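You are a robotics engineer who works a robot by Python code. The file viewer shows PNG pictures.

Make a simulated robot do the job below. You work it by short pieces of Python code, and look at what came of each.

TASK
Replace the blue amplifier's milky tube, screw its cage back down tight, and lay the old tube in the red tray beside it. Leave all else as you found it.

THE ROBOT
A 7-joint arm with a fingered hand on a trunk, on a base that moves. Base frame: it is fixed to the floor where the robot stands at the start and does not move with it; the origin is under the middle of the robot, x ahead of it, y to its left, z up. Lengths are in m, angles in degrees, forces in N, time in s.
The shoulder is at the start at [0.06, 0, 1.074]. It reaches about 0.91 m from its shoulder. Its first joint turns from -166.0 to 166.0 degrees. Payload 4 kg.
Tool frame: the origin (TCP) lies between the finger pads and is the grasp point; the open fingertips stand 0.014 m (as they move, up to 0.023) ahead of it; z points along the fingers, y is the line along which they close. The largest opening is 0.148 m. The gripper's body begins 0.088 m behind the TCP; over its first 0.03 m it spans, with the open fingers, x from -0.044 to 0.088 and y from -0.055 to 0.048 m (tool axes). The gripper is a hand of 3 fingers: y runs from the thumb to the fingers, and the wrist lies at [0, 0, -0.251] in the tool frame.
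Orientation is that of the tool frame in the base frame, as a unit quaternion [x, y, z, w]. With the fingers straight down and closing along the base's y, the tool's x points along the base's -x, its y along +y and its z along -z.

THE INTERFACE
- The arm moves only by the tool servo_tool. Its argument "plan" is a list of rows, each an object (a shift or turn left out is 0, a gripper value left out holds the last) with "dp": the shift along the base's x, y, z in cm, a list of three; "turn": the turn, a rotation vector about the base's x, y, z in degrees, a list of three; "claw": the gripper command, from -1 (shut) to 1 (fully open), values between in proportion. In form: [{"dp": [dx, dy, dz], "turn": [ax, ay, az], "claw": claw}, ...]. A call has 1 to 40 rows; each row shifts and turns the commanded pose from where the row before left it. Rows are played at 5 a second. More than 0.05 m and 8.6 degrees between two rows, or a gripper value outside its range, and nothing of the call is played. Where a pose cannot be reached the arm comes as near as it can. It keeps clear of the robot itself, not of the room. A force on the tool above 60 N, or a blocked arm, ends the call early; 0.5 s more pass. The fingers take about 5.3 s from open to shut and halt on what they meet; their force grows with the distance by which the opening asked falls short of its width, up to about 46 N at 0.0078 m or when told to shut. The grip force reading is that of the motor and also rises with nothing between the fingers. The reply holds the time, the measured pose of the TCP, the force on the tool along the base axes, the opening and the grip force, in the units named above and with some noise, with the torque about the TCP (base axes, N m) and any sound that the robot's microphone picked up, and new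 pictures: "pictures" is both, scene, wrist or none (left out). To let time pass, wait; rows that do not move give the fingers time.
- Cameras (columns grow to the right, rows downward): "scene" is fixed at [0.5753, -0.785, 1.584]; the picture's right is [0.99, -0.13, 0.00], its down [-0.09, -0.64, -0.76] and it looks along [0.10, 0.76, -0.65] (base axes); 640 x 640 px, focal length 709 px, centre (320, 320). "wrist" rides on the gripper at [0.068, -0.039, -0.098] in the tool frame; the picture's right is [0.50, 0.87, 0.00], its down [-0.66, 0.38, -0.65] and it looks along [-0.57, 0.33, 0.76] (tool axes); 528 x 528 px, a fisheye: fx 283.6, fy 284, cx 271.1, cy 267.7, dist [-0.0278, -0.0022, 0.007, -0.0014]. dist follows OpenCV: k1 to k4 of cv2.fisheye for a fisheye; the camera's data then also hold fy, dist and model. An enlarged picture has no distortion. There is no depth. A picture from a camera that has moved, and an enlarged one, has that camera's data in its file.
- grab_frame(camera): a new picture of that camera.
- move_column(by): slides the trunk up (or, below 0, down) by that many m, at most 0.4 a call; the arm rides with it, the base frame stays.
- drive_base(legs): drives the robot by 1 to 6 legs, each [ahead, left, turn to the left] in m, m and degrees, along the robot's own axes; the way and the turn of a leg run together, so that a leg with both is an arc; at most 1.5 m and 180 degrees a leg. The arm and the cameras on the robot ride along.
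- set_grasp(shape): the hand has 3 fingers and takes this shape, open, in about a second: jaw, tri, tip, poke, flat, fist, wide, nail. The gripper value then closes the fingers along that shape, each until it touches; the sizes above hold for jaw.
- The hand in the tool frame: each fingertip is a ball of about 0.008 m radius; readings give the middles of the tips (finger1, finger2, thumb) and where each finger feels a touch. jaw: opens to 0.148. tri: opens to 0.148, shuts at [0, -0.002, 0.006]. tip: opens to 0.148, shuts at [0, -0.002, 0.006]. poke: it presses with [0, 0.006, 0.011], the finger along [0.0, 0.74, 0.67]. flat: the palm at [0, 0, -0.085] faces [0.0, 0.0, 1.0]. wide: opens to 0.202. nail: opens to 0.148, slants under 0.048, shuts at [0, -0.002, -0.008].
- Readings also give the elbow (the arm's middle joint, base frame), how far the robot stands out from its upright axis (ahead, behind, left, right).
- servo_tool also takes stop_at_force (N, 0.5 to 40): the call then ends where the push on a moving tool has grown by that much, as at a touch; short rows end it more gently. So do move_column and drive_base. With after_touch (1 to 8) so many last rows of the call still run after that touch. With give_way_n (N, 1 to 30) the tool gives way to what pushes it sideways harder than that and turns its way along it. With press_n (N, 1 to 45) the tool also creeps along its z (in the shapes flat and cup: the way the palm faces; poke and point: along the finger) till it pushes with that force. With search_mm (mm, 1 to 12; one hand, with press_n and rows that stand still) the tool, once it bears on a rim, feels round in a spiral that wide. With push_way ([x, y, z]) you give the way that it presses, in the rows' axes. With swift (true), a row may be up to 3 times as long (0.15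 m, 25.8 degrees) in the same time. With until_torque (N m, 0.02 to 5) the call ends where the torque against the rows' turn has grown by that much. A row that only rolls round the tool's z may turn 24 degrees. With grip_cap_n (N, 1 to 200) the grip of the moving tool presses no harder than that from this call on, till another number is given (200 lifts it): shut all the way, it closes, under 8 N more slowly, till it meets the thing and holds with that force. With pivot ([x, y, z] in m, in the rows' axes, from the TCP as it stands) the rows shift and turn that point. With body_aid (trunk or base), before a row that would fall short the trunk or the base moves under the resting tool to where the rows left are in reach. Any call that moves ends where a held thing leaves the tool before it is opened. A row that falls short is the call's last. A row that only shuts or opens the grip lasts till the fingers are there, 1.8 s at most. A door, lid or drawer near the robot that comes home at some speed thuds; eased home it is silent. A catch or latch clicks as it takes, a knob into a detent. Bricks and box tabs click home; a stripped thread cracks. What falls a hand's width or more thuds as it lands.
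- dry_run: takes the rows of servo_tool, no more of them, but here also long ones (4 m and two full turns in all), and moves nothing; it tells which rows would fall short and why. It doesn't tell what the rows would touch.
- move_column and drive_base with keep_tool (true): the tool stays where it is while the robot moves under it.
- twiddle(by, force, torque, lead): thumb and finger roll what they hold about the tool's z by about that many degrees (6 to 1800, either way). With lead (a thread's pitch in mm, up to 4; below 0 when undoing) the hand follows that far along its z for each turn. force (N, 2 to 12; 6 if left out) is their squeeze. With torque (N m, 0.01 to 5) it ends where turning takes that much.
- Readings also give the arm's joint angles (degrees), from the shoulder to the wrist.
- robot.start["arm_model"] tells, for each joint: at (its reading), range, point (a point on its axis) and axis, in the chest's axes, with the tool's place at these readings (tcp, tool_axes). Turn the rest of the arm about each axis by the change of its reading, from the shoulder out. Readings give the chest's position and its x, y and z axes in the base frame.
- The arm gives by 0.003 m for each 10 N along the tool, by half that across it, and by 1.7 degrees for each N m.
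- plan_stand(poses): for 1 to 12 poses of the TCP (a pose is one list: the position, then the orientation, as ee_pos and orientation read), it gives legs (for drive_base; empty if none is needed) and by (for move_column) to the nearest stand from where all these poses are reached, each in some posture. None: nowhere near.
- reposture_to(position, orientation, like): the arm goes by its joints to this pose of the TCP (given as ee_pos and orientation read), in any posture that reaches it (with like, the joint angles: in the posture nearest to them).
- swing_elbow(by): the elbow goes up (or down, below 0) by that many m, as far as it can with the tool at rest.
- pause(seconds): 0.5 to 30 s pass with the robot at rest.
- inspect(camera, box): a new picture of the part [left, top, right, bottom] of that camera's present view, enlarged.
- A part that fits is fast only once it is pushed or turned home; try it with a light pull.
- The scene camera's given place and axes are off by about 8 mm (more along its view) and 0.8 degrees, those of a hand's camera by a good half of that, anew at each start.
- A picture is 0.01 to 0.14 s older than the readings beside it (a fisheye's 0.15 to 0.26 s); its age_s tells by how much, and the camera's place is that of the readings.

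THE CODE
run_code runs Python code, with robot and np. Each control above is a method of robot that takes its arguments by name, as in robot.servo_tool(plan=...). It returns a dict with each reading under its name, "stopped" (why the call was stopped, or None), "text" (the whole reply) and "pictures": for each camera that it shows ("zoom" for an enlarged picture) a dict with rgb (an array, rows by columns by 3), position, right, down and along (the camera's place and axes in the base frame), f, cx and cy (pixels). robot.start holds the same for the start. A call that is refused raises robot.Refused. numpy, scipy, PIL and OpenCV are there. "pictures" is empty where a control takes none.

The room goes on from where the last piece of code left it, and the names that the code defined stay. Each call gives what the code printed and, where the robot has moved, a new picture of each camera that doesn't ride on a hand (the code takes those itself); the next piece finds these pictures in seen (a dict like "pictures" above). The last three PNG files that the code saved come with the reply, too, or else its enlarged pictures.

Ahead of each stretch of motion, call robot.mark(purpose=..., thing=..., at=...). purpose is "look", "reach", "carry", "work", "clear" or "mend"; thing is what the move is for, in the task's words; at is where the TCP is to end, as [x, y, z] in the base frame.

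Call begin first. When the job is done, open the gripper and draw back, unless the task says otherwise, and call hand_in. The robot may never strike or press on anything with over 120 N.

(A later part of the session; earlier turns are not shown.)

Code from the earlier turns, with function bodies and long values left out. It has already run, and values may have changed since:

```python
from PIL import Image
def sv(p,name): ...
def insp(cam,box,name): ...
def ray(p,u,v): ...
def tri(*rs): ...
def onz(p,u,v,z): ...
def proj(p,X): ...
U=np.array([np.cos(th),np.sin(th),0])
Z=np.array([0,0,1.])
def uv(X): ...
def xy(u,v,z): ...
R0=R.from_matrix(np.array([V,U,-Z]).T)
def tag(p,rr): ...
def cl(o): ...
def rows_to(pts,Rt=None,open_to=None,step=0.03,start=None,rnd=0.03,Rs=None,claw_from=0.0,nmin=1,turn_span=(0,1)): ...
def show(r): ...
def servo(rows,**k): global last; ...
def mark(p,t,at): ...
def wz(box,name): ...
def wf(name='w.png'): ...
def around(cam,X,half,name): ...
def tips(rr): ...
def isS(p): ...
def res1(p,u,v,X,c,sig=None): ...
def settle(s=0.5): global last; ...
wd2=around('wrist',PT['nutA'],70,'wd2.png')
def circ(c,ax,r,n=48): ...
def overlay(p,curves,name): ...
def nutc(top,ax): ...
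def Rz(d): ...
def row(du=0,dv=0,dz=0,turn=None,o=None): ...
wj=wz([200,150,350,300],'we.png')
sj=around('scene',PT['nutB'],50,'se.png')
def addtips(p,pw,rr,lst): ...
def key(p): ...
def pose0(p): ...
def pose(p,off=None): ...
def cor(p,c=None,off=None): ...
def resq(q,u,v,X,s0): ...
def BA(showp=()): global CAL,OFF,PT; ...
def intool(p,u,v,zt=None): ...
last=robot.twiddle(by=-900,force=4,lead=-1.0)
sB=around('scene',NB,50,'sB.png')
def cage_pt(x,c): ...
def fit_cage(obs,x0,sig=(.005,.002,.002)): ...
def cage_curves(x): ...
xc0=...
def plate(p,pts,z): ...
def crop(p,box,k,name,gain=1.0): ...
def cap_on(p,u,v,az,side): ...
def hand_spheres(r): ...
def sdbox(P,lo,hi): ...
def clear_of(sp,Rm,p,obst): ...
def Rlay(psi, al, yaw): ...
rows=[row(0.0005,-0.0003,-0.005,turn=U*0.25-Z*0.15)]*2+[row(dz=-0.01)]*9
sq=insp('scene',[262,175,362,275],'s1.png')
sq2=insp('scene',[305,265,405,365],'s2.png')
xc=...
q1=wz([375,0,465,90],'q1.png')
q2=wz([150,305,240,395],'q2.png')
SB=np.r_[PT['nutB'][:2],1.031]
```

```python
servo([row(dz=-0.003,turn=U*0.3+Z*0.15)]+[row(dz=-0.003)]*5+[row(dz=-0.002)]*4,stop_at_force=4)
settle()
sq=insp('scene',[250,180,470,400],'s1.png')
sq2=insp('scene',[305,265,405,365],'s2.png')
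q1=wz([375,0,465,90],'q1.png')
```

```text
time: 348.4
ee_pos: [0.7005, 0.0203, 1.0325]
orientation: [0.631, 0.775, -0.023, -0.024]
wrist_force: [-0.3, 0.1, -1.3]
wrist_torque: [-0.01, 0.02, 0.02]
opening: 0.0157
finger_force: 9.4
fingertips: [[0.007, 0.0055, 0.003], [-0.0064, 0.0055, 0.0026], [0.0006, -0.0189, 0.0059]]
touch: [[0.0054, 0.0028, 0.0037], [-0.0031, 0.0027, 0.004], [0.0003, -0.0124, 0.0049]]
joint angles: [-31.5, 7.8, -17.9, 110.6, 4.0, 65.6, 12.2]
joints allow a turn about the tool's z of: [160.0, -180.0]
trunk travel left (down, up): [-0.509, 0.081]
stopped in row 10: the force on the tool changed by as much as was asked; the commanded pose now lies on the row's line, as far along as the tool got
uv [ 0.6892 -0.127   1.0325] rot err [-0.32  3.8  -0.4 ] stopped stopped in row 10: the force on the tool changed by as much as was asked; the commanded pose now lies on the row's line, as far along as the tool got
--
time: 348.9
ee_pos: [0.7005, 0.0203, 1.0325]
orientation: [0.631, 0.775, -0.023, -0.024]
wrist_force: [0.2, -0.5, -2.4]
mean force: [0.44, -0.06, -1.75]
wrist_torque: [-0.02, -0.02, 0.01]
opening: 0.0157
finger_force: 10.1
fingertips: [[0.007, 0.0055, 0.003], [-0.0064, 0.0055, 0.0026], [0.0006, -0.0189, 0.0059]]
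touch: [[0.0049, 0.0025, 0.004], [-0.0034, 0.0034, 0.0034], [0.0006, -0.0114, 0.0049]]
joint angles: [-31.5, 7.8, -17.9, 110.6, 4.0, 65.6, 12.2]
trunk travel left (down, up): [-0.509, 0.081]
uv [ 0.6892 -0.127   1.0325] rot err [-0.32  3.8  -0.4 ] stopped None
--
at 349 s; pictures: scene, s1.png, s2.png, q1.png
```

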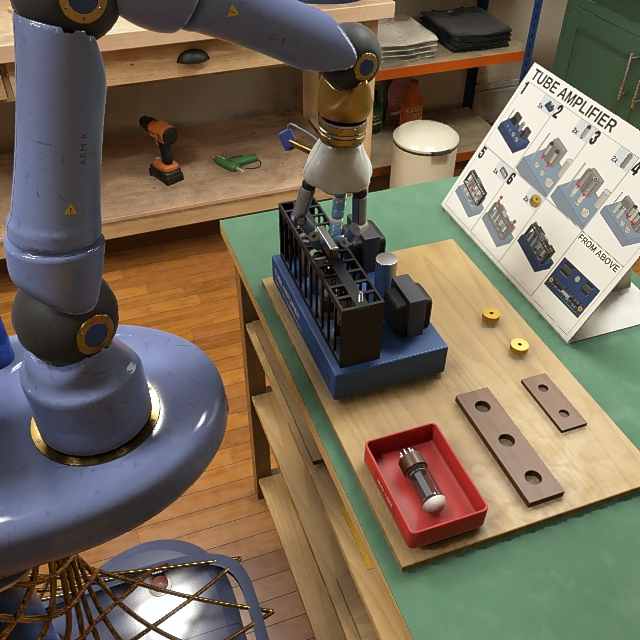

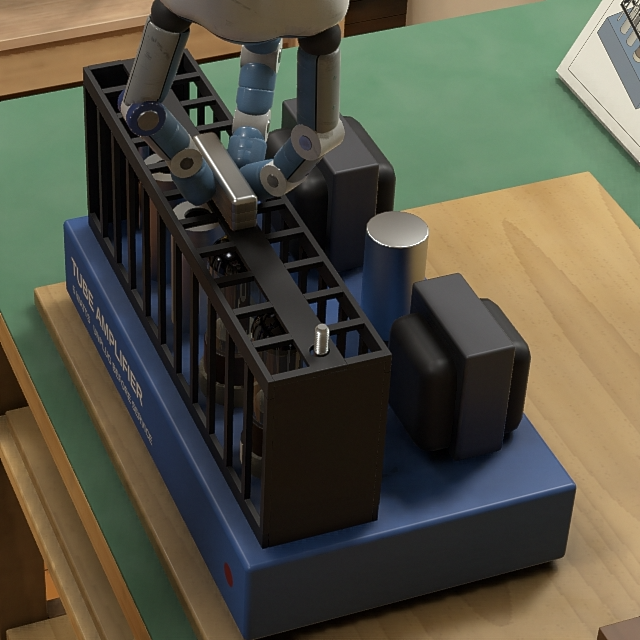

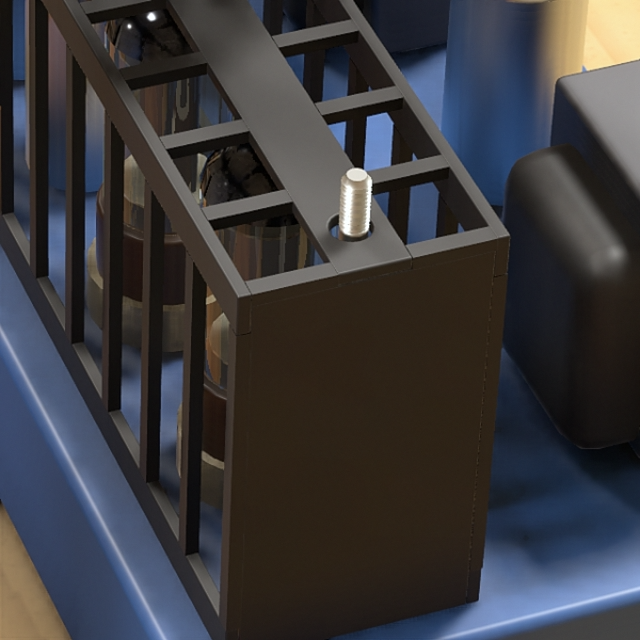

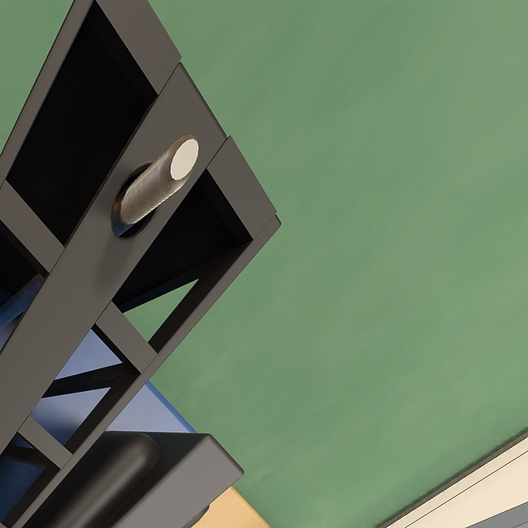

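```python
RB=onz(cor(sB),292,339,0.8767); RA=onz(cor(sB),473,540,0.8767); print(uv(RB),uv(RA),uv(PT['restA']))
p0=np.array(last['ee_pos'])
mark('clear','cage',p0+[0,0,0.04])
servo([row(dz=-0.001),row(o=0.040)])
T=np.r_[(0.5*(RB+xy(0.938,-0.1855,0)))[:2],0.8785]; T1=T+[0,0,0.02]
mark('reach','cage nut (left)',T)
servo(rows_to([p0+xy(0,0,0.055),np.r_[T[:2],1.05],T1],R0,rnd=0.06,step=0.03,turn_span=(0.1,0.7)))
servo(rows_to([T],start=T1,step=0.007),stop_at_force=2.5)
settle()
wr=wz([200,150,350,300],'we.png')
sr=around('scene',T,50,'se.png')
```

```text
[ 0.9362 -0.1861  0.8767] [ 0.9393 -0.263   0.8767] [ 0.9393 -0.2627  0.8767]
time: 350.4
ee_pos: [0.7019, 0.0204, 1.032]
orientation: [0.631, 0.775, -0.023, -0.024]
wrist_force: [0.7, -0.2, -0.3]
wrist_torque: [0.03, -0.01, -0.02]
opening: 0.039
finger_force: 0.0
fingertips: [[0.0243, 0.0143, 0.0061], [-0.0255, 0.0151, 0.0059], [0.0, -0.0279, 0.0064]]
joint angles: [-31.5, 7.9, -17.8, 110.8, 4.1, 65.4, 12.1]
joints allow a turn about the tool's z of: [160.0, -180.0]
trunk travel left (down, up): [-0.509, 0.081]
uv [ 0.6906 -0.1272  1.032 ] rot err [-0.32  3.8  -0.4 ] stopped None
--
time: 354.0
ee_pos: [0.957, 0.0153, 0.8963]
orientation: [0.628, 0.778, -0.002, -0.004]
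wrist_force: [-0.4, -0.5, -0.3]
wrist_torque: [0.01, 0.01, 0.05]
opening: 0.0391
finger_force: 0.1
fingertips: [[0.0243, 0.0143, 0.0061], [-0.024, 0.0146, 0.0061], [0.0, -0.0279, 0.0064]]
joint angles: [-12.6, 54.7, -17.5, 60.2, 15.6, 67.6, -4.3]
joints allow a turn about the tool's z of: [190.0, -190.0]
trunk travel left (down, up): [-0.509, 0.081]
uv [ 0.9389 -0.1856  0.8963] rot err [0.11 0.5  0.08] stopped None
--
time: 355.4
ee_pos: [0.9555, 0.0133, 0.8769]
orientation: [0.628, 0.778, -0.001, -0.003]
wrist_force: [0.7, 1.3, 0.4]
wrist_torque: [0.0, 0.01, -0.01]
opening: 0.0391
finger_force: 0.2
fingertips: [[0.0243, 0.0143, 0.0061], [-0.024, 0.0146, 0.0061], [0.0, -0.0279, 0.0064]]
joint angles: [-12.6, 55.8, -17.1, 61.7, 15.8, 64.9, -4.5]
joints allow a turn about the tool's z of: [190.0, -190.0]
trunk travel left (down, up): [-0.509, 0.081]
uv [ 0.9371 -0.1873  0.8769] rot err [0.13 0.34 0.08] stopped None
--
time: 356.0
ee_pos: [0.9556, 0.0133, 0.8769]
orientation: [0.628, 0.778, -0.001, -0.003]
wrist_force: [0.4, 0.0, 0.6]
mean force: [0.03, 0.29, 0.41]
wrist_torque: [0.02, 0.0, -0.02]
opening: 0.0391
finger_force: 0.3
fingertips: [[0.0243, 0.0143, 0.0061], [-0.024, 0.0146, 0.0061], [0.0, -0.0279, 0.0064]]
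joint angles: [-12.6, 55.8, -17.1, 61.7, 15.8, 64.9, -4.5]
trunk travel left (down, up): [-0.509, 0.081]
uv [ 0.9372 -0.1873  0.8769] rot err [0.13 0.34 0.08] stopped None
--
at 356 s; pictures: scene, we.png, se.png
```

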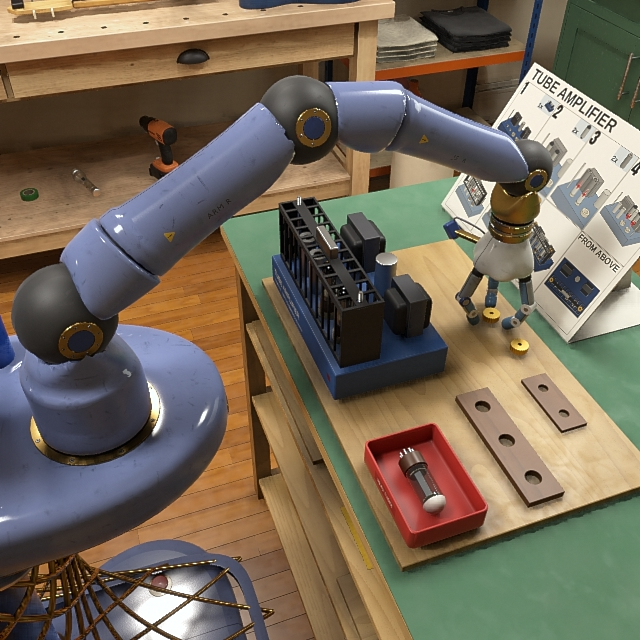

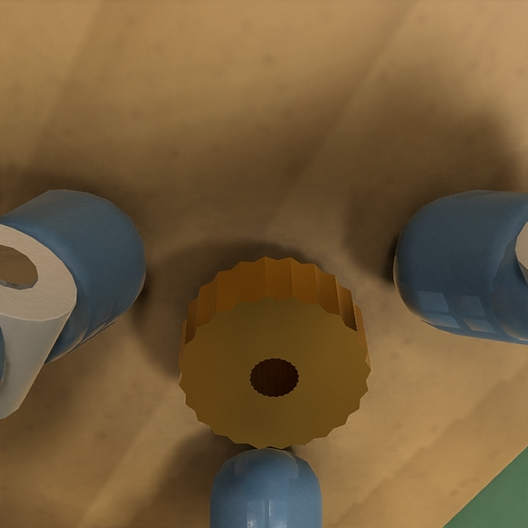

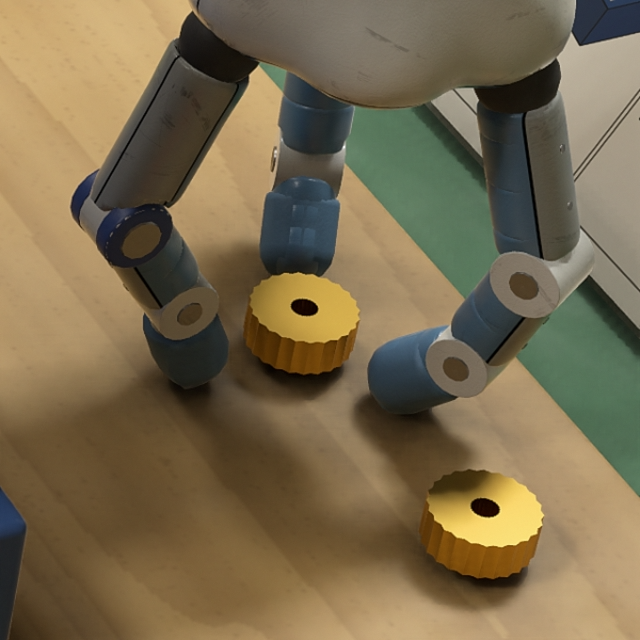

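```python
SB=xy(0.6833,-0.0044,1.031)
mark('carry','cage nut (left)',SB+[0,0,0.007])
servo([row(0.0014,0.0002,0.0004),row(o=0.019),row(),row()],grip_cap_n=3)
wr0=wz([200,150,350,300],'we0.png')
servo([row(dz=0.002),row(dz=0.004),row(dz=0.006)])
wr=wz([200,150,350,300],'we.png')
sr=around('scene',T,50,'se.png')
```

```text
time: 357.4
ee_pos: [0.9561, 0.0155, 0.8786]
orientation: [0.628, 0.779, -0.002, -0.003]
wrist_force: [0.0, 0.7, -0.5]
mean force: [0.14, 0.16, -0.07]
wrist_torque: [0.0, -0.03, 0.01]
opening: 0.0222
finger_force: 3.1
fingertips: [[0.0171, 0.0084, 0.0057], [-0.016, 0.0086, 0.0062], [0.0003, -0.0192, 0.0056]]
touch: [[0.0108, 0.0049, 0.0064], [-0.0122, 0.0047, 0.0061], [0.0, -0.0124, 0.006]]
joint angles: [-12.6, 56.0, -17.1, 61.1, 15.8, 65.3, -4.4]
joints allow a turn about the tool's z of: [190.0, -190.0]
trunk travel left (down, up): [-0.509, 0.081]
uv [ 0.9381 -0.1853  0.8786] rot err [0.04 0.41 0.15] stopped None
--
time: 358.4
ee_pos: [0.9565, 0.0161, 0.8901]
orientation: [0.627, 0.779, -0.001, -0.003]
wrist_force: [-0.2, 0.5, -0.1]
wrist_torque: [-0.01, 0.0, 0.02]
opening: 0.0222
finger_force: 3.4
fingertips: [[0.0171, 0.0084, 0.0057], [-0.016, 0.0086, 0.0062], [0.0003, -0.0192, 0.0056]]
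touch: [[0.011, 0.0052, 0.0063], [-0.0115, 0.0056, 0.006], [-0.0001, -0.0132, 0.0057]]
joint angles: [-12.6, 55.2, -17.2, 60.5, 15.5, 66.7, -4.2]
joints allow a turn about the tool's z of: [190.0, -190.0]
trunk travel left (down, up): [-0.509, 0.081]
uv [ 0.9386 -0.1848  0.8901] rot err [0.13 0.34 0.24] stopped None
--
at 358 s; pictures: scene, we0.png, we.png, se.png
```

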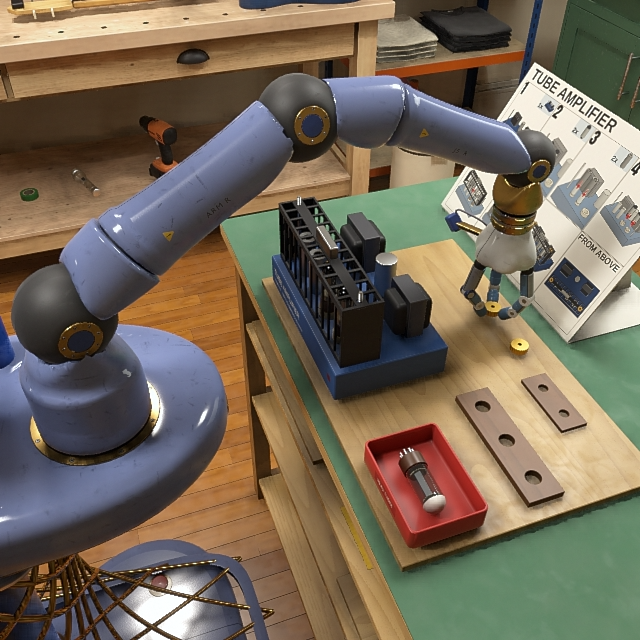

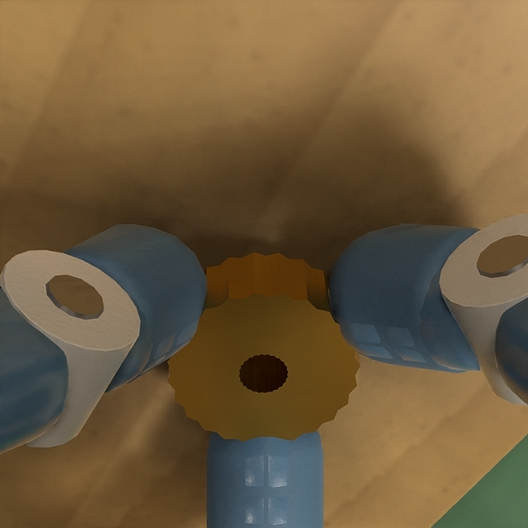

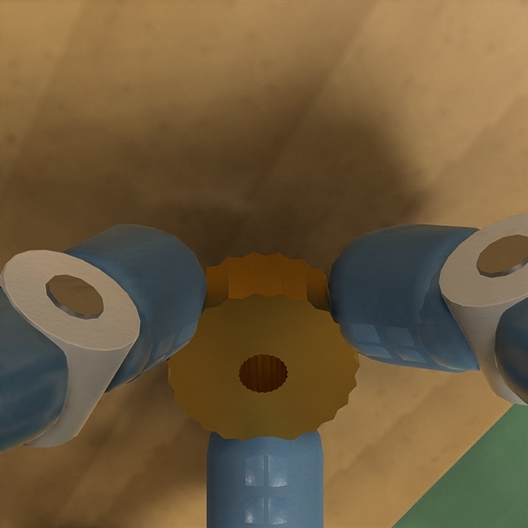

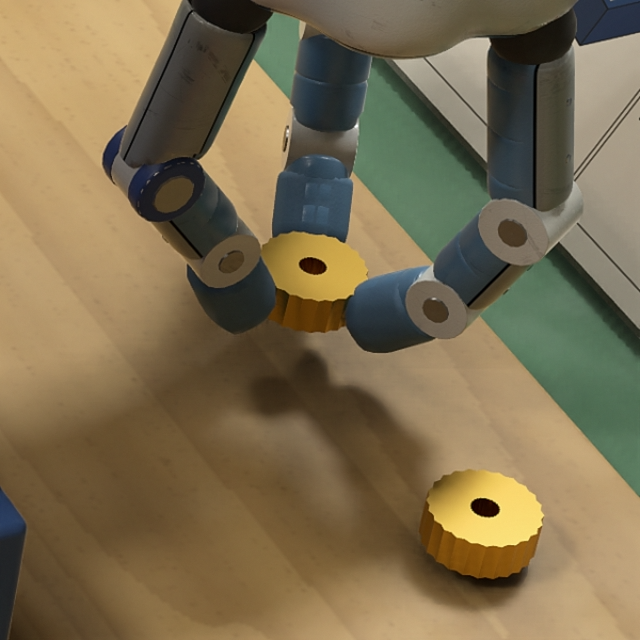

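```python
p0=np.array(last['ee_pos']); T=SB+[0,0,0.024]
rows=rows_to([p0+xy(-0.01,0.005,0.17),T+[0,0,0.035],T],R0,rnd=0.07,step=0.024)
servo(rows); settle()
ws=wz([225,200,325,300],'we.png')
ss=around('scene',SB+[0,0,0.01],45,'se.png')
print(uv(pose(ws)[0]))
```

```text
time: 362.9
ee_pos: [0.667, 0.1384, 1.0544]
orientation: [0.627, 0.779, -0.001, -0.001]
wrist_force: [0.3, 0.1, -0.9]
wrist_torque: [-0.01, 0.02, 0.0]
opening: 0.0213
finger_force: 2.0
fingertips: [[0.0171, 0.0084, 0.0057], [-0.0163, 0.0083, 0.006], [0.0003, -0.0192, 0.0056]]
touch: [[0.011, 0.0039, 0.0062], [-0.0119, 0.0042, 0.0062], [0.0002, -0.0131, 0.0058]]
joint angles: [-43.2, 11.0, -11.7, 102.3, 2.5, 67.0, 30.5]
joints allow a turn about the tool's z of: [150.0, -210.0]
trunk travel left (down, up): [-0.509, 0.081]
uv [ 0.6812 -0.0045  1.0544] rot err [-0.02  0.16  0.24] stopped None
--
time: 363.4
ee_pos: [0.6671, 0.1383, 1.0547]
orientation: [0.627, 0.779, -0.001, -0.001]
wrist_force: [0.6, 0.3, -0.3]
mean force: [-0.21, -0.22, -0.34]
wrist_torque: [-0.03, -0.01, 0.02]
opening: 0.0213
finger_force: 2.9
fingertips: [[0.0171, 0.0084, 0.0057], [-0.0163, 0.0083, 0.006], [0.0003, -0.0192, 0.0056]]
touch: [[0.0102, 0.004, 0.0055], [-0.0117, 0.0046, 0.0062], [0.001, -0.0129, 0.0062]]
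joint angles: [-43.2, 11.0, -11.7, 102.3, 2.6, 67.0, 30.4]
trunk travel left (down, up): [-0.509, 0.081]
uv [ 0.6813 -0.0046  1.0547] rot err [-0.02  0.16  0.24] stopped None
--
[ 0.681  -0.0035  1.055 ]
at 363 s; pictures: scene, we.png, se.png
```

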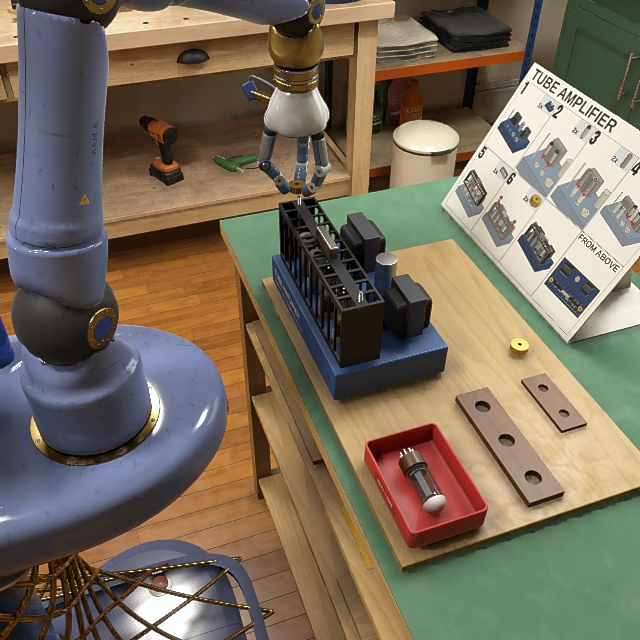

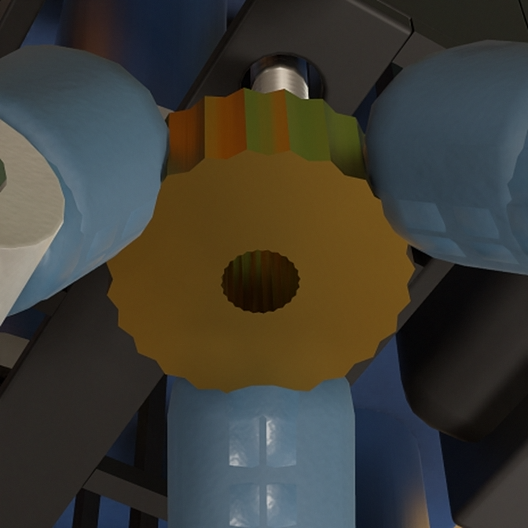

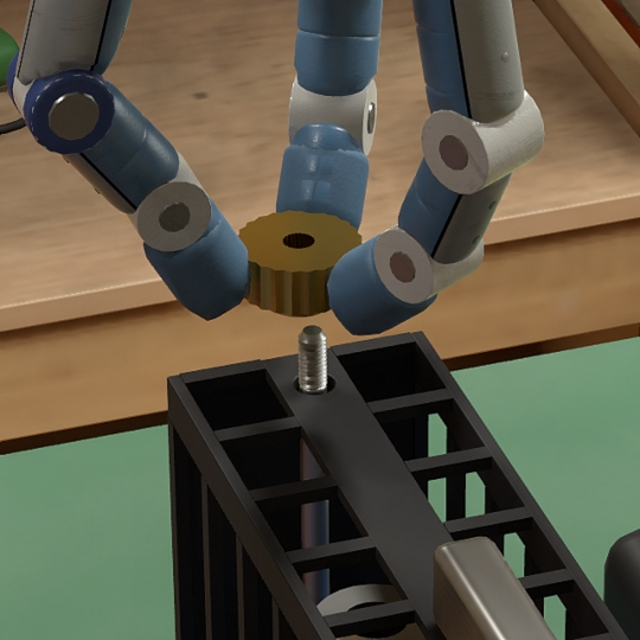

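```python
def vline(*obs):
    A=[];B=[]
    for p,u,v in obs:
        o,d=ray(cor(p),u,v); n=np.array([-d[1],d[0]]); n/=np.linalg.norm(n); A.append(n); B.append(n@o[:2])
    return np.r_[np.linalg.lstsq(np.array(A),np.array(B),rcond=None)[0],0]
n_=vline((ss,298.5,240),(ws,260,282)); s_=vline((ss,312.5,331),(ws,281,85)); d=uv(s_-n_); print(uv(n_),uv(s_),d)
servo([row(d[0]/2,d[1]/2,-0.002),row(d[0]/2,d[1]/2,-0.002)]); settle()
ws=wz([225,200,325,300],'we.png')
ss=around('scene',SB+[0,0,0.01],45,'se.png')
```

```text
[ 0.6805 -0.0045  0.    ] [ 0.6832 -0.0043  0.    ] [0.0028 0.0002 0.    ]
time: 364.2
ee_pos: [0.6708, 0.1389, 1.0516]
orientation: [0.627, 0.779, -0.001, -0.001]
wrist_force: [-0.1, 0.6, -0.2]
wrist_torque: [0.02, 0.02, 0.04]
opening: 0.0213
finger_force: 3.1
fingertips: [[0.0171, 0.0084, 0.0057], [-0.0163, 0.0083, 0.006], [0.0003, -0.0192, 0.0056]]
touch: [[0.0112, 0.004, 0.0059], [-0.0113, 0.0035, 0.006], [0.0002, -0.013, 0.0057]]
joint angles: [-42.9, 11.6, -11.7, 102.2, 2.7, 66.5, 30.0]
joints allow a turn about the tool's z of: [150.0, -210.0]
trunk travel left (down, up): [-0.509, 0.081]
uv [ 0.685  -0.0048  1.0516] rot err [-0.02  0.16  0.24] stopped None
--
time: 364.7
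ee_pos: [0.6708, 0.1389, 1.0515]
orientation: [0.627, 0.779, -0.001, -0.001]
wrist_force: [-0.2, 0.1, -0.6]
mean force: [-0.13, -0.1, -0.17]
wrist_torque: [-0.02, -0.01, -0.02]
opening: 0.0213
finger_force: 3.0
fingertips: [[0.0171, 0.0084, 0.0057], [-0.0163, 0.0083, 0.006], [0.0003, -0.0192, 0.0056]]
touch: [[0.0111, 0.0036, 0.0059], [-0.0117, 0.0041, 0.0062], [-0.0001, -0.013, 0.0058]]
joint angles: [-42.9, 11.6, -11.7, 102.2, 2.7, 66.5, 30.0]
trunk travel left (down, up): [-0.509, 0.081]
uv [ 0.685  -0.0048  1.0515] rot err [-0.02  0.16  0.24] stopped None
--
at 365 s; pictures: scene, we.png, se.png
```

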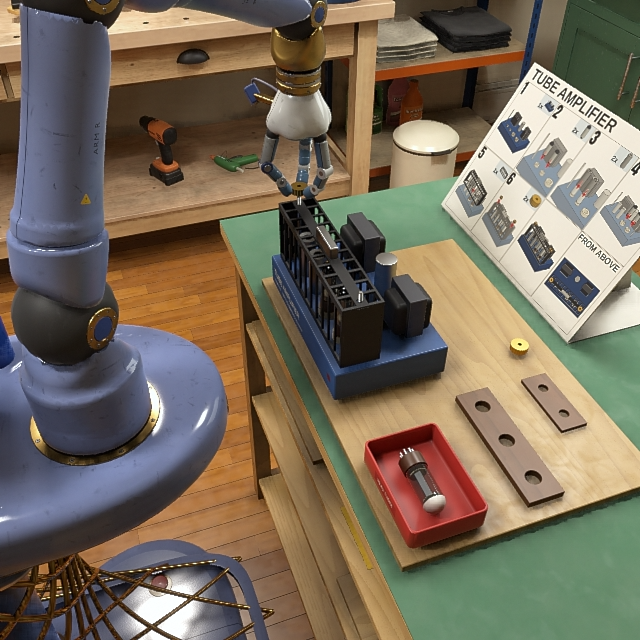

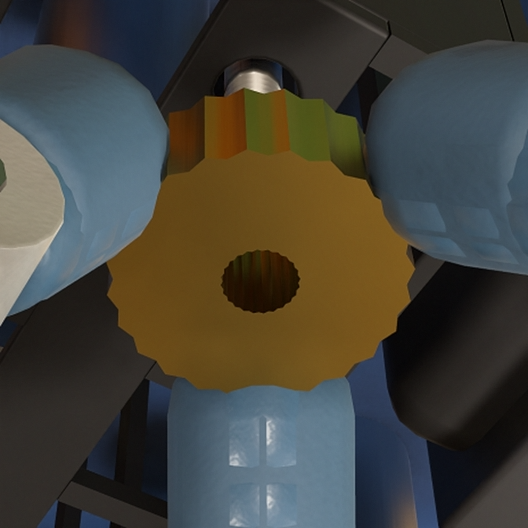

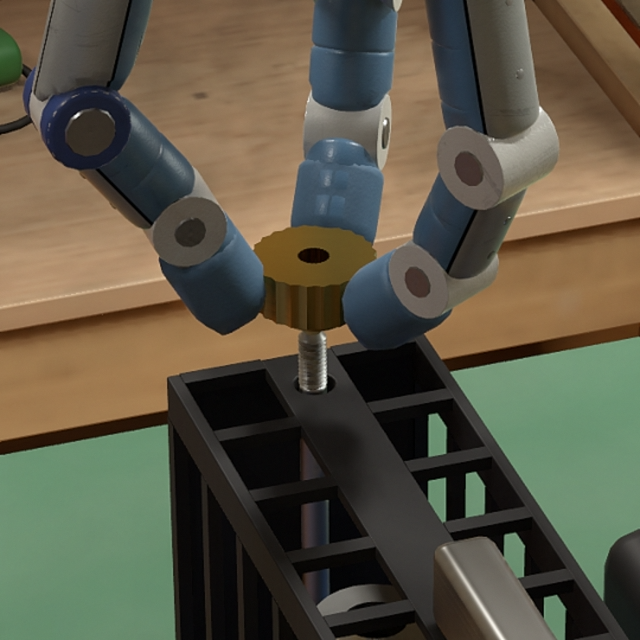

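```python
servo([row(-0.0003,0,-0.002)]+[row(dz=-0.001)]*12,stop_at_force=2); settle()
ws=wz([225,200,325,300],'we.png')
ss=around('scene',SB+[0,0,0.01],45,'se.png')
```

```text
time: 367.9
ee_pos: [0.6708, 0.1387, 1.0376]
orientation: [0.627, 0.779, -0.001, -0.001]
wrist_force: [0.0, 1.3, -0.8]
wrist_torque: [0.03, 0.03, 0.01]
opening: 0.0226
finger_force: 3.0
fingertips: [[0.0171, 0.0084, 0.0057], [-0.0175, 0.0082, 0.0053], [0.0003, -0.0192, 0.0056]]
touch: [[0.0113, 0.0033, 0.0063], [-0.0122, 0.0042, 0.0048], [0.0001, -0.0129, 0.006]]
joint angles: [-42.8, 12.2, -11.6, 103.8, 2.9, 64.3, 29.9]
joints allow a turn about the tool's z of: [150.0, -210.0]
trunk travel left (down, up): [-0.51, 0.08]
stopped in row 13: the force on the tool changed by as much as was asked; the commanded pose now lies on the row's line, as far along as the tool got
uv [ 0.685  -0.005   1.0376] rot err [-0.02  0.16  0.24] stopped stopped in row 13: the force on the tool changed by as much as was asked; the commanded pose now lies on the row's line, as far along as the tool got
--
time: 368.4
ee_pos: [0.6708, 0.1385, 1.0378]
orientation: [0.627, 0.779, -0.001, -0.001]
wrist_force: [0.2, 1.4, -2.2]
mean force: [0.64, 0.49, -1.65]
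wrist_torque: [-0.01, 0.0, -0.02]
opening: 0.0226
finger_force: 3.0
fingertips: [[0.0171, 0.0084, 0.0057], [-0.0163, 0.0078, 0.0043], [0.0003, -0.0192, 0.0056]]
touch: [[0.0118, 0.0046, 0.0063], [-0.0118, 0.0041, 0.0049], [0.0007, -0.0126, 0.0057]]
joint angles: [-42.8, 12.2, -11.6, 103.9, 2.9, 64.2, 29.9]
trunk travel left (down, up): [-0.51, 0.08]
uv [ 0.6849 -0.0052  1.0378] rot err [-0.02  0.16  0.24] stopped None
--
at 368 s; pictures: scene, we.png, se.png
```

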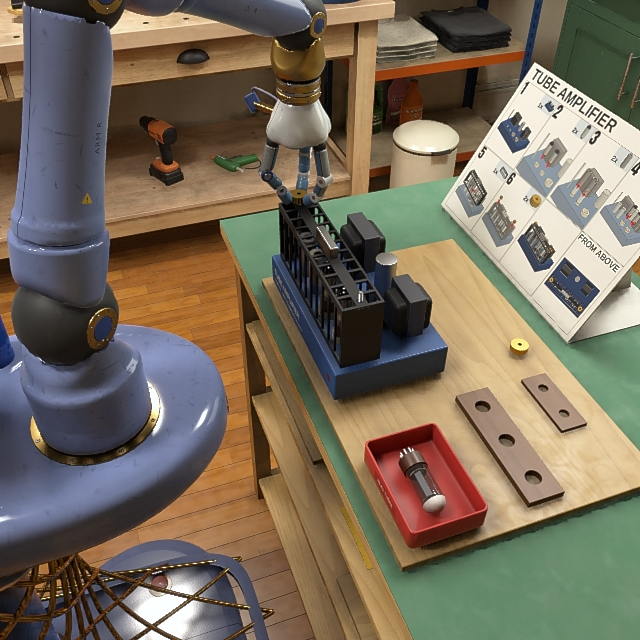

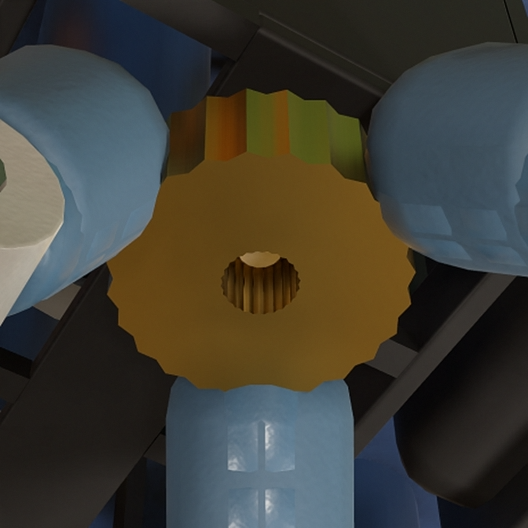

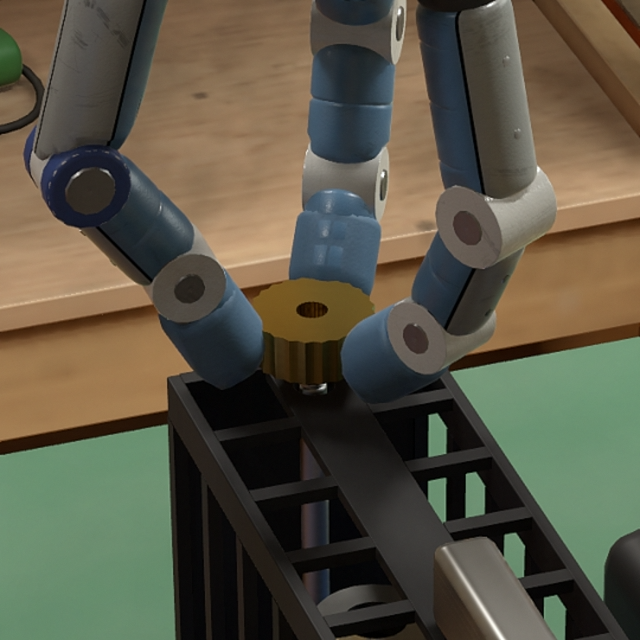

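```python
mark('work','cage nut (left)',SB+[0,0,0.003])
last=robot.twiddle(by=1800,force=5,lead=1.0,torque=0.15); show(last)
ws=wz([225,200,325,300],'we.png')
ss=around('scene',SB+[0,0,0.01],45,'se.png')
```

```text
time: 449.8
ee_pos: [0.6716, 0.1389, 1.034]
orientation: [0.834, 0.551, -0.002, 0.002]
wrist_force: [-0.1, 0.4, 0.2]
mean force: [-0.2, -0.4, -0.7]
wrist_torque: [-0.01, 0.03, 0.01]
opening: 0.0301
finger_force: 0.1
fingertips: [[0.0193, 0.0127, 0.0049], [-0.0193, 0.0118, 0.0059], [0.0002, -0.0228, 0.0061]]
joint angles: [-29.2, 12.4, 4.2, 104.1, -1.1, 63.8, 68.8]
trunk travel left (down, up): [-0.51, 0.08]
fingers rolled: 1115.0
strokes: 11
uv [ 0.6858 -0.005   1.034 ] rot err [-3.30e-01 -3.00e-02 -3.52e+01] stopped None
--
at 450 s; pictures: scene, we.png, se.png
```

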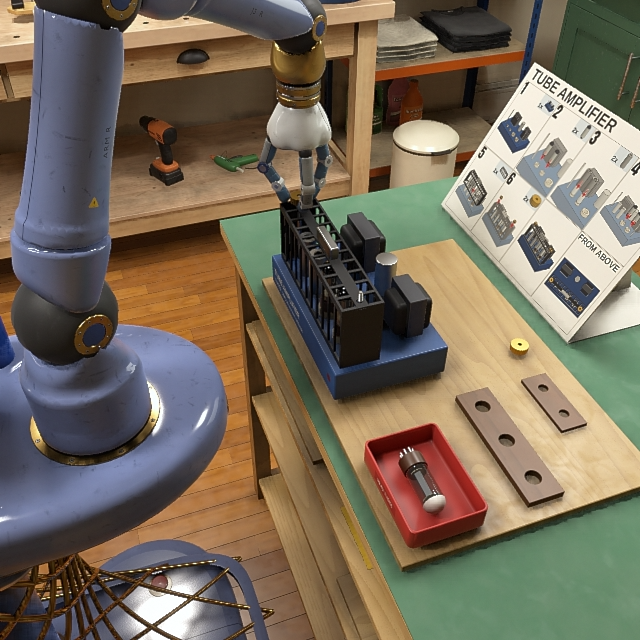

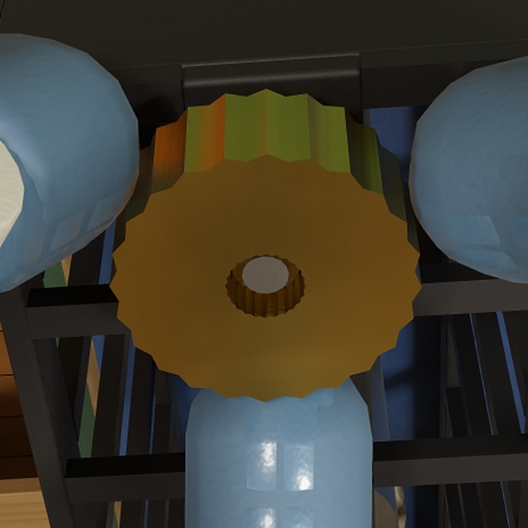

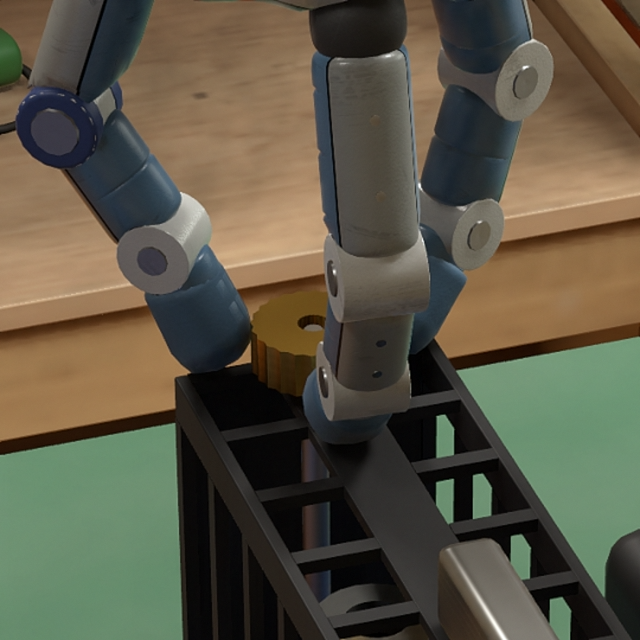

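```python
last=robot.twiddle(by=720,force=7,lead=0.3,torque=0.2); show(last)
ws=wz([225,200,325,300],'we.png')
ss=around('scene',SB+[0,0,0.01],45,'se.png')
```

```text
time: 495.0
ee_pos: [0.6702, 0.1377, 1.0308]
orientation: [0.234, 0.972, -0.004, -0.002]
wrist_force: [-0.2, -0.1, 0.8]
mean force: [-0.88, 0.17, 0.57]
wrist_torque: [-0.02, 0.0, 0.02]
opening: 0.0295
finger_force: 0.0
fingertips: [[0.02, 0.006, 0.0037], [-0.0152, 0.0163, 0.0043], [-0.0007, -0.0193, 0.0039]]
touch: [-, -, [0.0026, -0.0203, 0.0141]]
joint angles: [-18.8, 12.9, 16.3, 104.4, -4.1, 63.7, -14.5]
trunk travel left (down, up): [-0.51, 0.08]
fingers rolled: 265.0
strokes: 6
stopped: the twist at the wrist rose to the torque asked for
uv [ 0.6842 -0.0058  1.0308] rot err [-0.22  0.48 50.83] stopped the twist at the wrist rose to the torque asked for
--
at 495 s; pictures: scene, we.png, se.png
```

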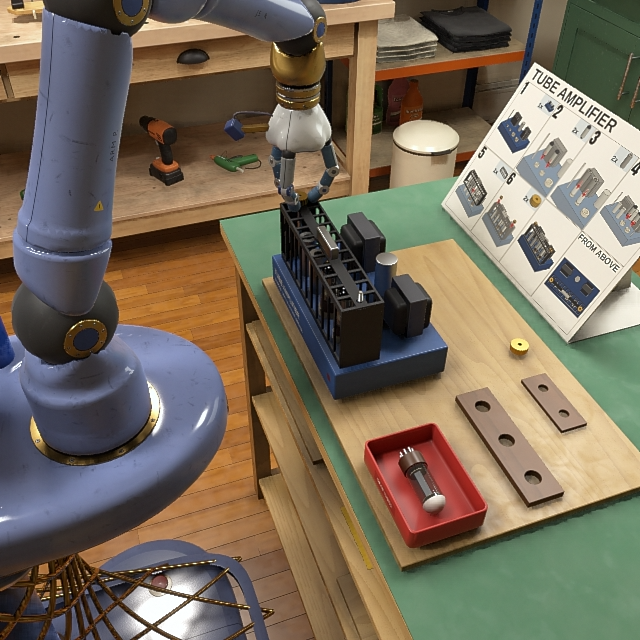

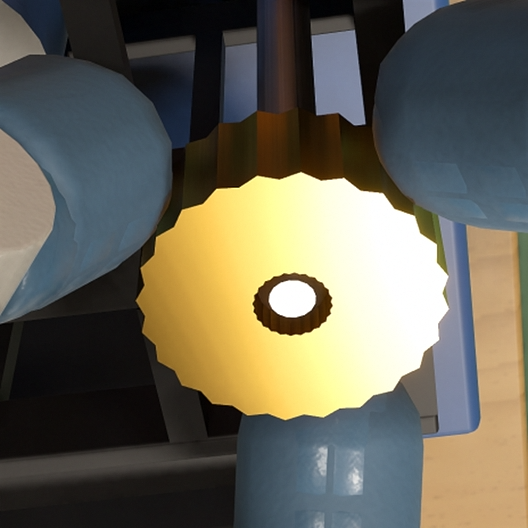

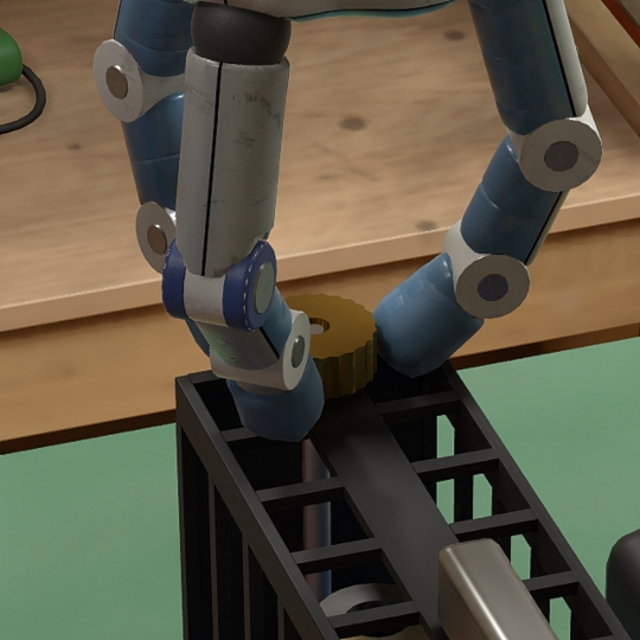

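```python
wt=wz([255,232,305,282],'we.png')
st=around('scene',[0.6686,0.1376,1.0319],50,'se.png'); print(st['cx'],st['cy'],sj['cx'],sj['cy'])
def g(p,box,k,gain=1.5):
    im=Image.fromarray(np.clip((np.asarray(p['rgb'])/255.)**(1/gain)*255,0,255).astype(np.uint8)).crop(box); return np.array(im.resize((im.width*k,im.height*k),Image.LANCZOS))
Image.fromarray(np.hstack([g(sj,(280,250,380,380),6),g(st,(280,250,380,380),6)])).save('o1.png')
Image.fromarray(np.hstack([g(wj,(229,270,289,330),8),g(wd2,(256,222,316,282),8),g(ws,(245,256,341,352),5,1.0)])).save('o2.png')
```

```text
448.0 1088.0 448.0 1088.0
at 495 s; pictures: se.png, o1.png, o2.png
```

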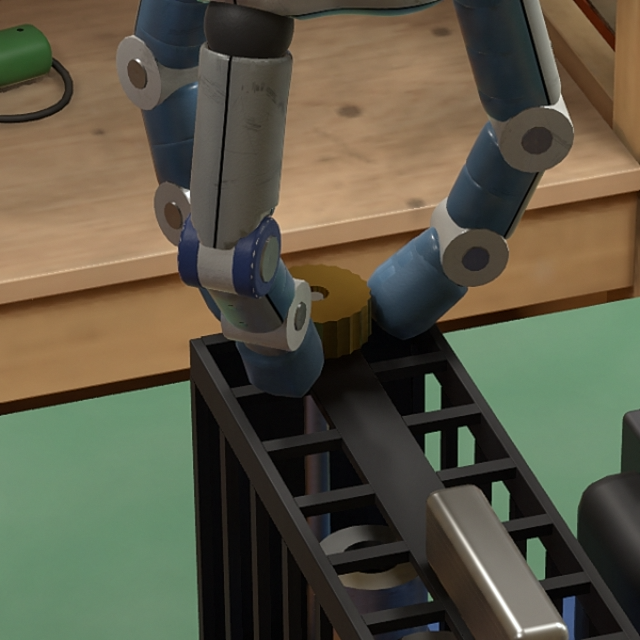

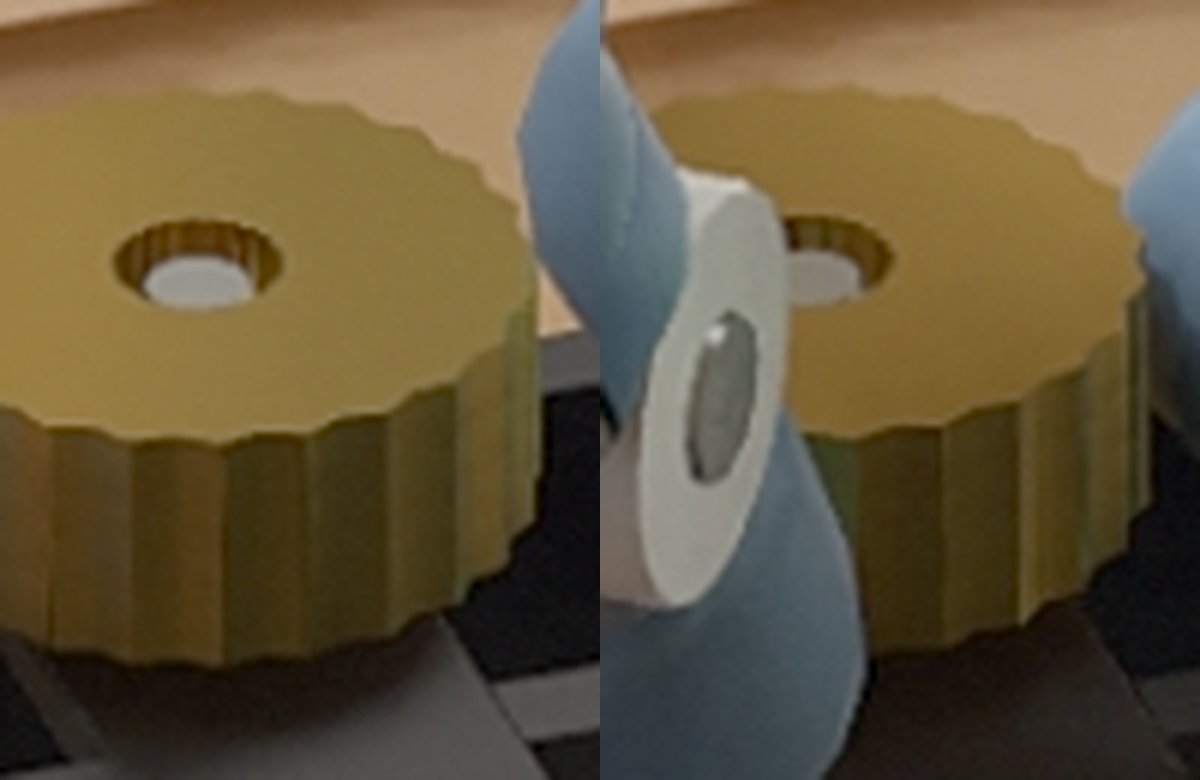

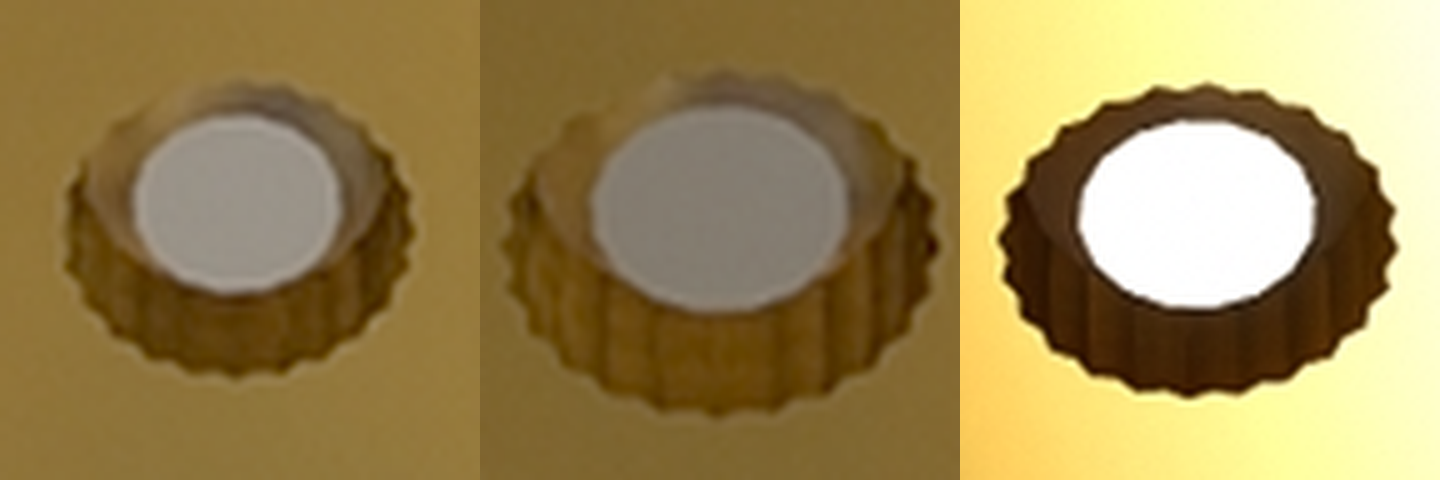

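```python
mark('work','cage nut (left)',SB+[0,0,0.0035])
servo([row(dz=0.002),row(dz=0.0015),row(o=0.016),row(),row()],grip_cap_n=8)
wt0=wz([225,200,325,300],'we0.png')
servo([row(turn=[0,0,-3])]*15,until_torque=0.2)
settle()
wt=wz([225,200,325,300],'we.png')
st2=around('scene',[0.6686,0.1376,1.0319],50,'se.png')
```

```text
time: 496.8
ee_pos: [0.6702, 0.1372, 1.0342]
orientation: [0.234, 0.972, -0.004, -0.002]
wrist_force: [0.8, 3.4, -0.2]
mean force: [1.1, 2.1, -0.15]
wrist_torque: [0.01, -0.02, -0.06]
opening: 0.0244
finger_force: 8.1
fingertips: [[0.0175, 0.0084, 0.0052], [-0.0159, 0.0089, 0.0048], [-0.0004, -0.0169, 0.0036]]
touch: [[0.0132, 0.0063, 0.0065], [-0.0109, 0.0082, 0.0053], [0.0013, -0.011, 0.003]]
joint angles: [-18.7, 12.7, 16.3, 104.2, -4.0, 64.2, -14.6]
joints allow a turn about the tool's z of: [190.0, -210.0]
trunk travel left (down, up): [-0.51, 0.08]
uv [ 0.6841 -0.0063  1.0342] rot err [-0.22  0.48 50.83] stopped None
--
time: 500.8
ee_pos: [0.669, 0.1398, 1.0356]
orientation: [0.537, 0.844, -0.003, -0.005]
wrist_force: [-1.6, 2.6, 1.2]
wrist_torque: [0.05, 0.02, 0.2]
opening: 0.0236
finger_force: 8.2
fingertips: [[0.0164, 0.0061, 0.0043], [-0.0162, 0.0097, 0.0039], [-0.0003, -0.0171, 0.0046]]
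touch: [[0.0113, 0.0055, 0.0046], [-0.0117, 0.0065, 0.0049], [0.0002, -0.0112, 0.0056]]
joint angles: [-22.5, 12.6, 11.9, 103.9, -2.5, 64.2, 22.0]
joints allow a turn about the tool's z of: [150.0, -200.0]
trunk travel left (down, up): [-0.51, 0.08]
stopped in row 14: the torque grew by the amount asked; the commanded pose is now the measured one
uv [ 0.6834 -0.0035  1.0356] rot err [ 0.09  0.66 12.97] stopped stopped in row 14: the torque grew by the amount asked; the commanded pose is now the measured one
--
time: 501.3
ee_pos: [0.669, 0.1399, 1.0356]
orientation: [0.536, 0.844, -0.003, -0.003]
wrist_force: [-0.1, 2.3, 0.8]
mean force: [-0.9, 1.89, -0.33]
wrist_torque: [-0.02, -0.01, 0.14]
opening: 0.0236
finger_force: 8.3
fingertips: [[0.0164, 0.0061, 0.0043], [-0.0162, 0.0097, 0.0039], [-0.0003, -0.0171, 0.0046]]
touch: [[0.0115, 0.0055, 0.0042], [-0.0124, 0.0065, 0.0052], [0.0, -0.0108, 0.0053]]
joint angles: [-22.5, 12.6, 11.9, 103.9, -2.5, 64.2, 22.0]
trunk travel left (down, up): [-0.51, 0.08]
uv [ 0.6835 -0.0034  1.0356] rot err [-0.05  0.48 13.06] stopped None
--
at 501 s; pictures: scene, we0.png, we.png, se.png
```

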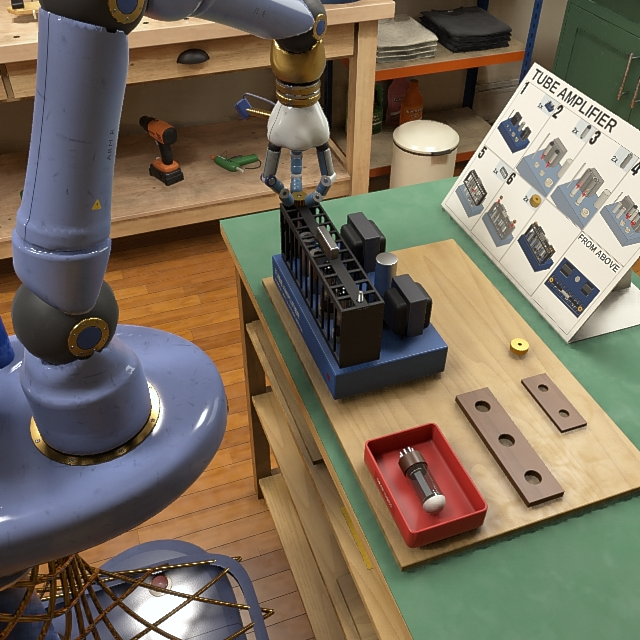

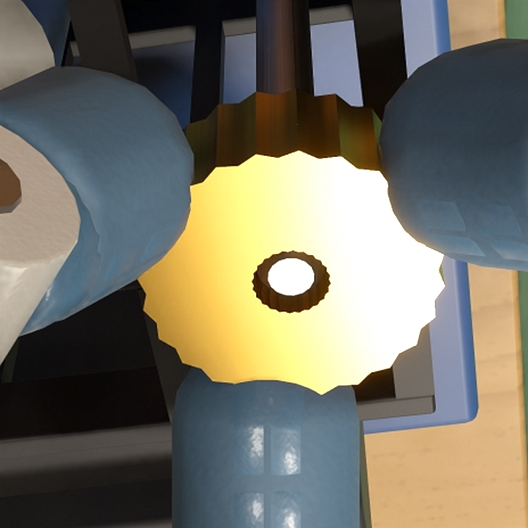

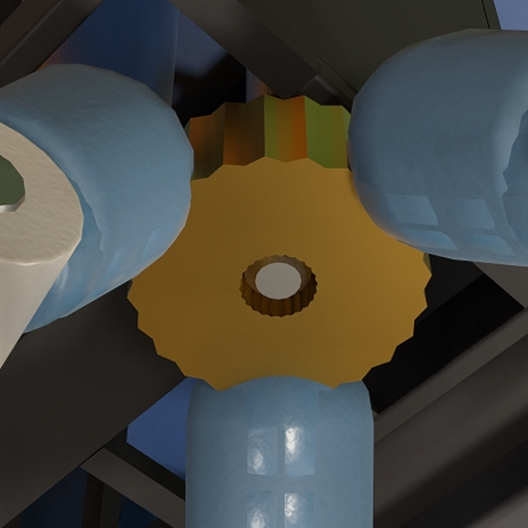

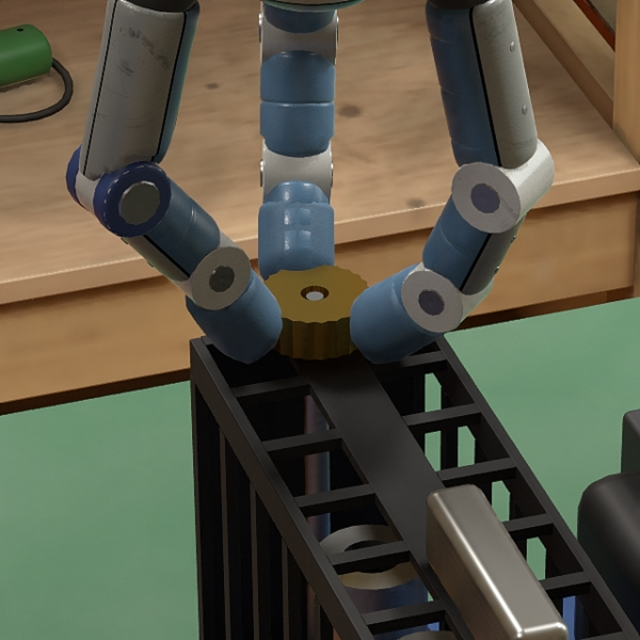

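```python
Image.fromarray(np.hstack([g(sj,(280,250,380,380),5),g(st,(280,250,380,380),5),g(st2,(280,250,380,380),5)])).save('o1.png')
Image.fromarray(np.hstack([g(wd2,(256,222,316,282),8),g(wt0,(243,234,339,330),5,1.0),g(wt,(231,237,327,333),5,1.5)])).save('o2.png')
```

```text
at 501 s; pictures: o1.png, o2.png
```

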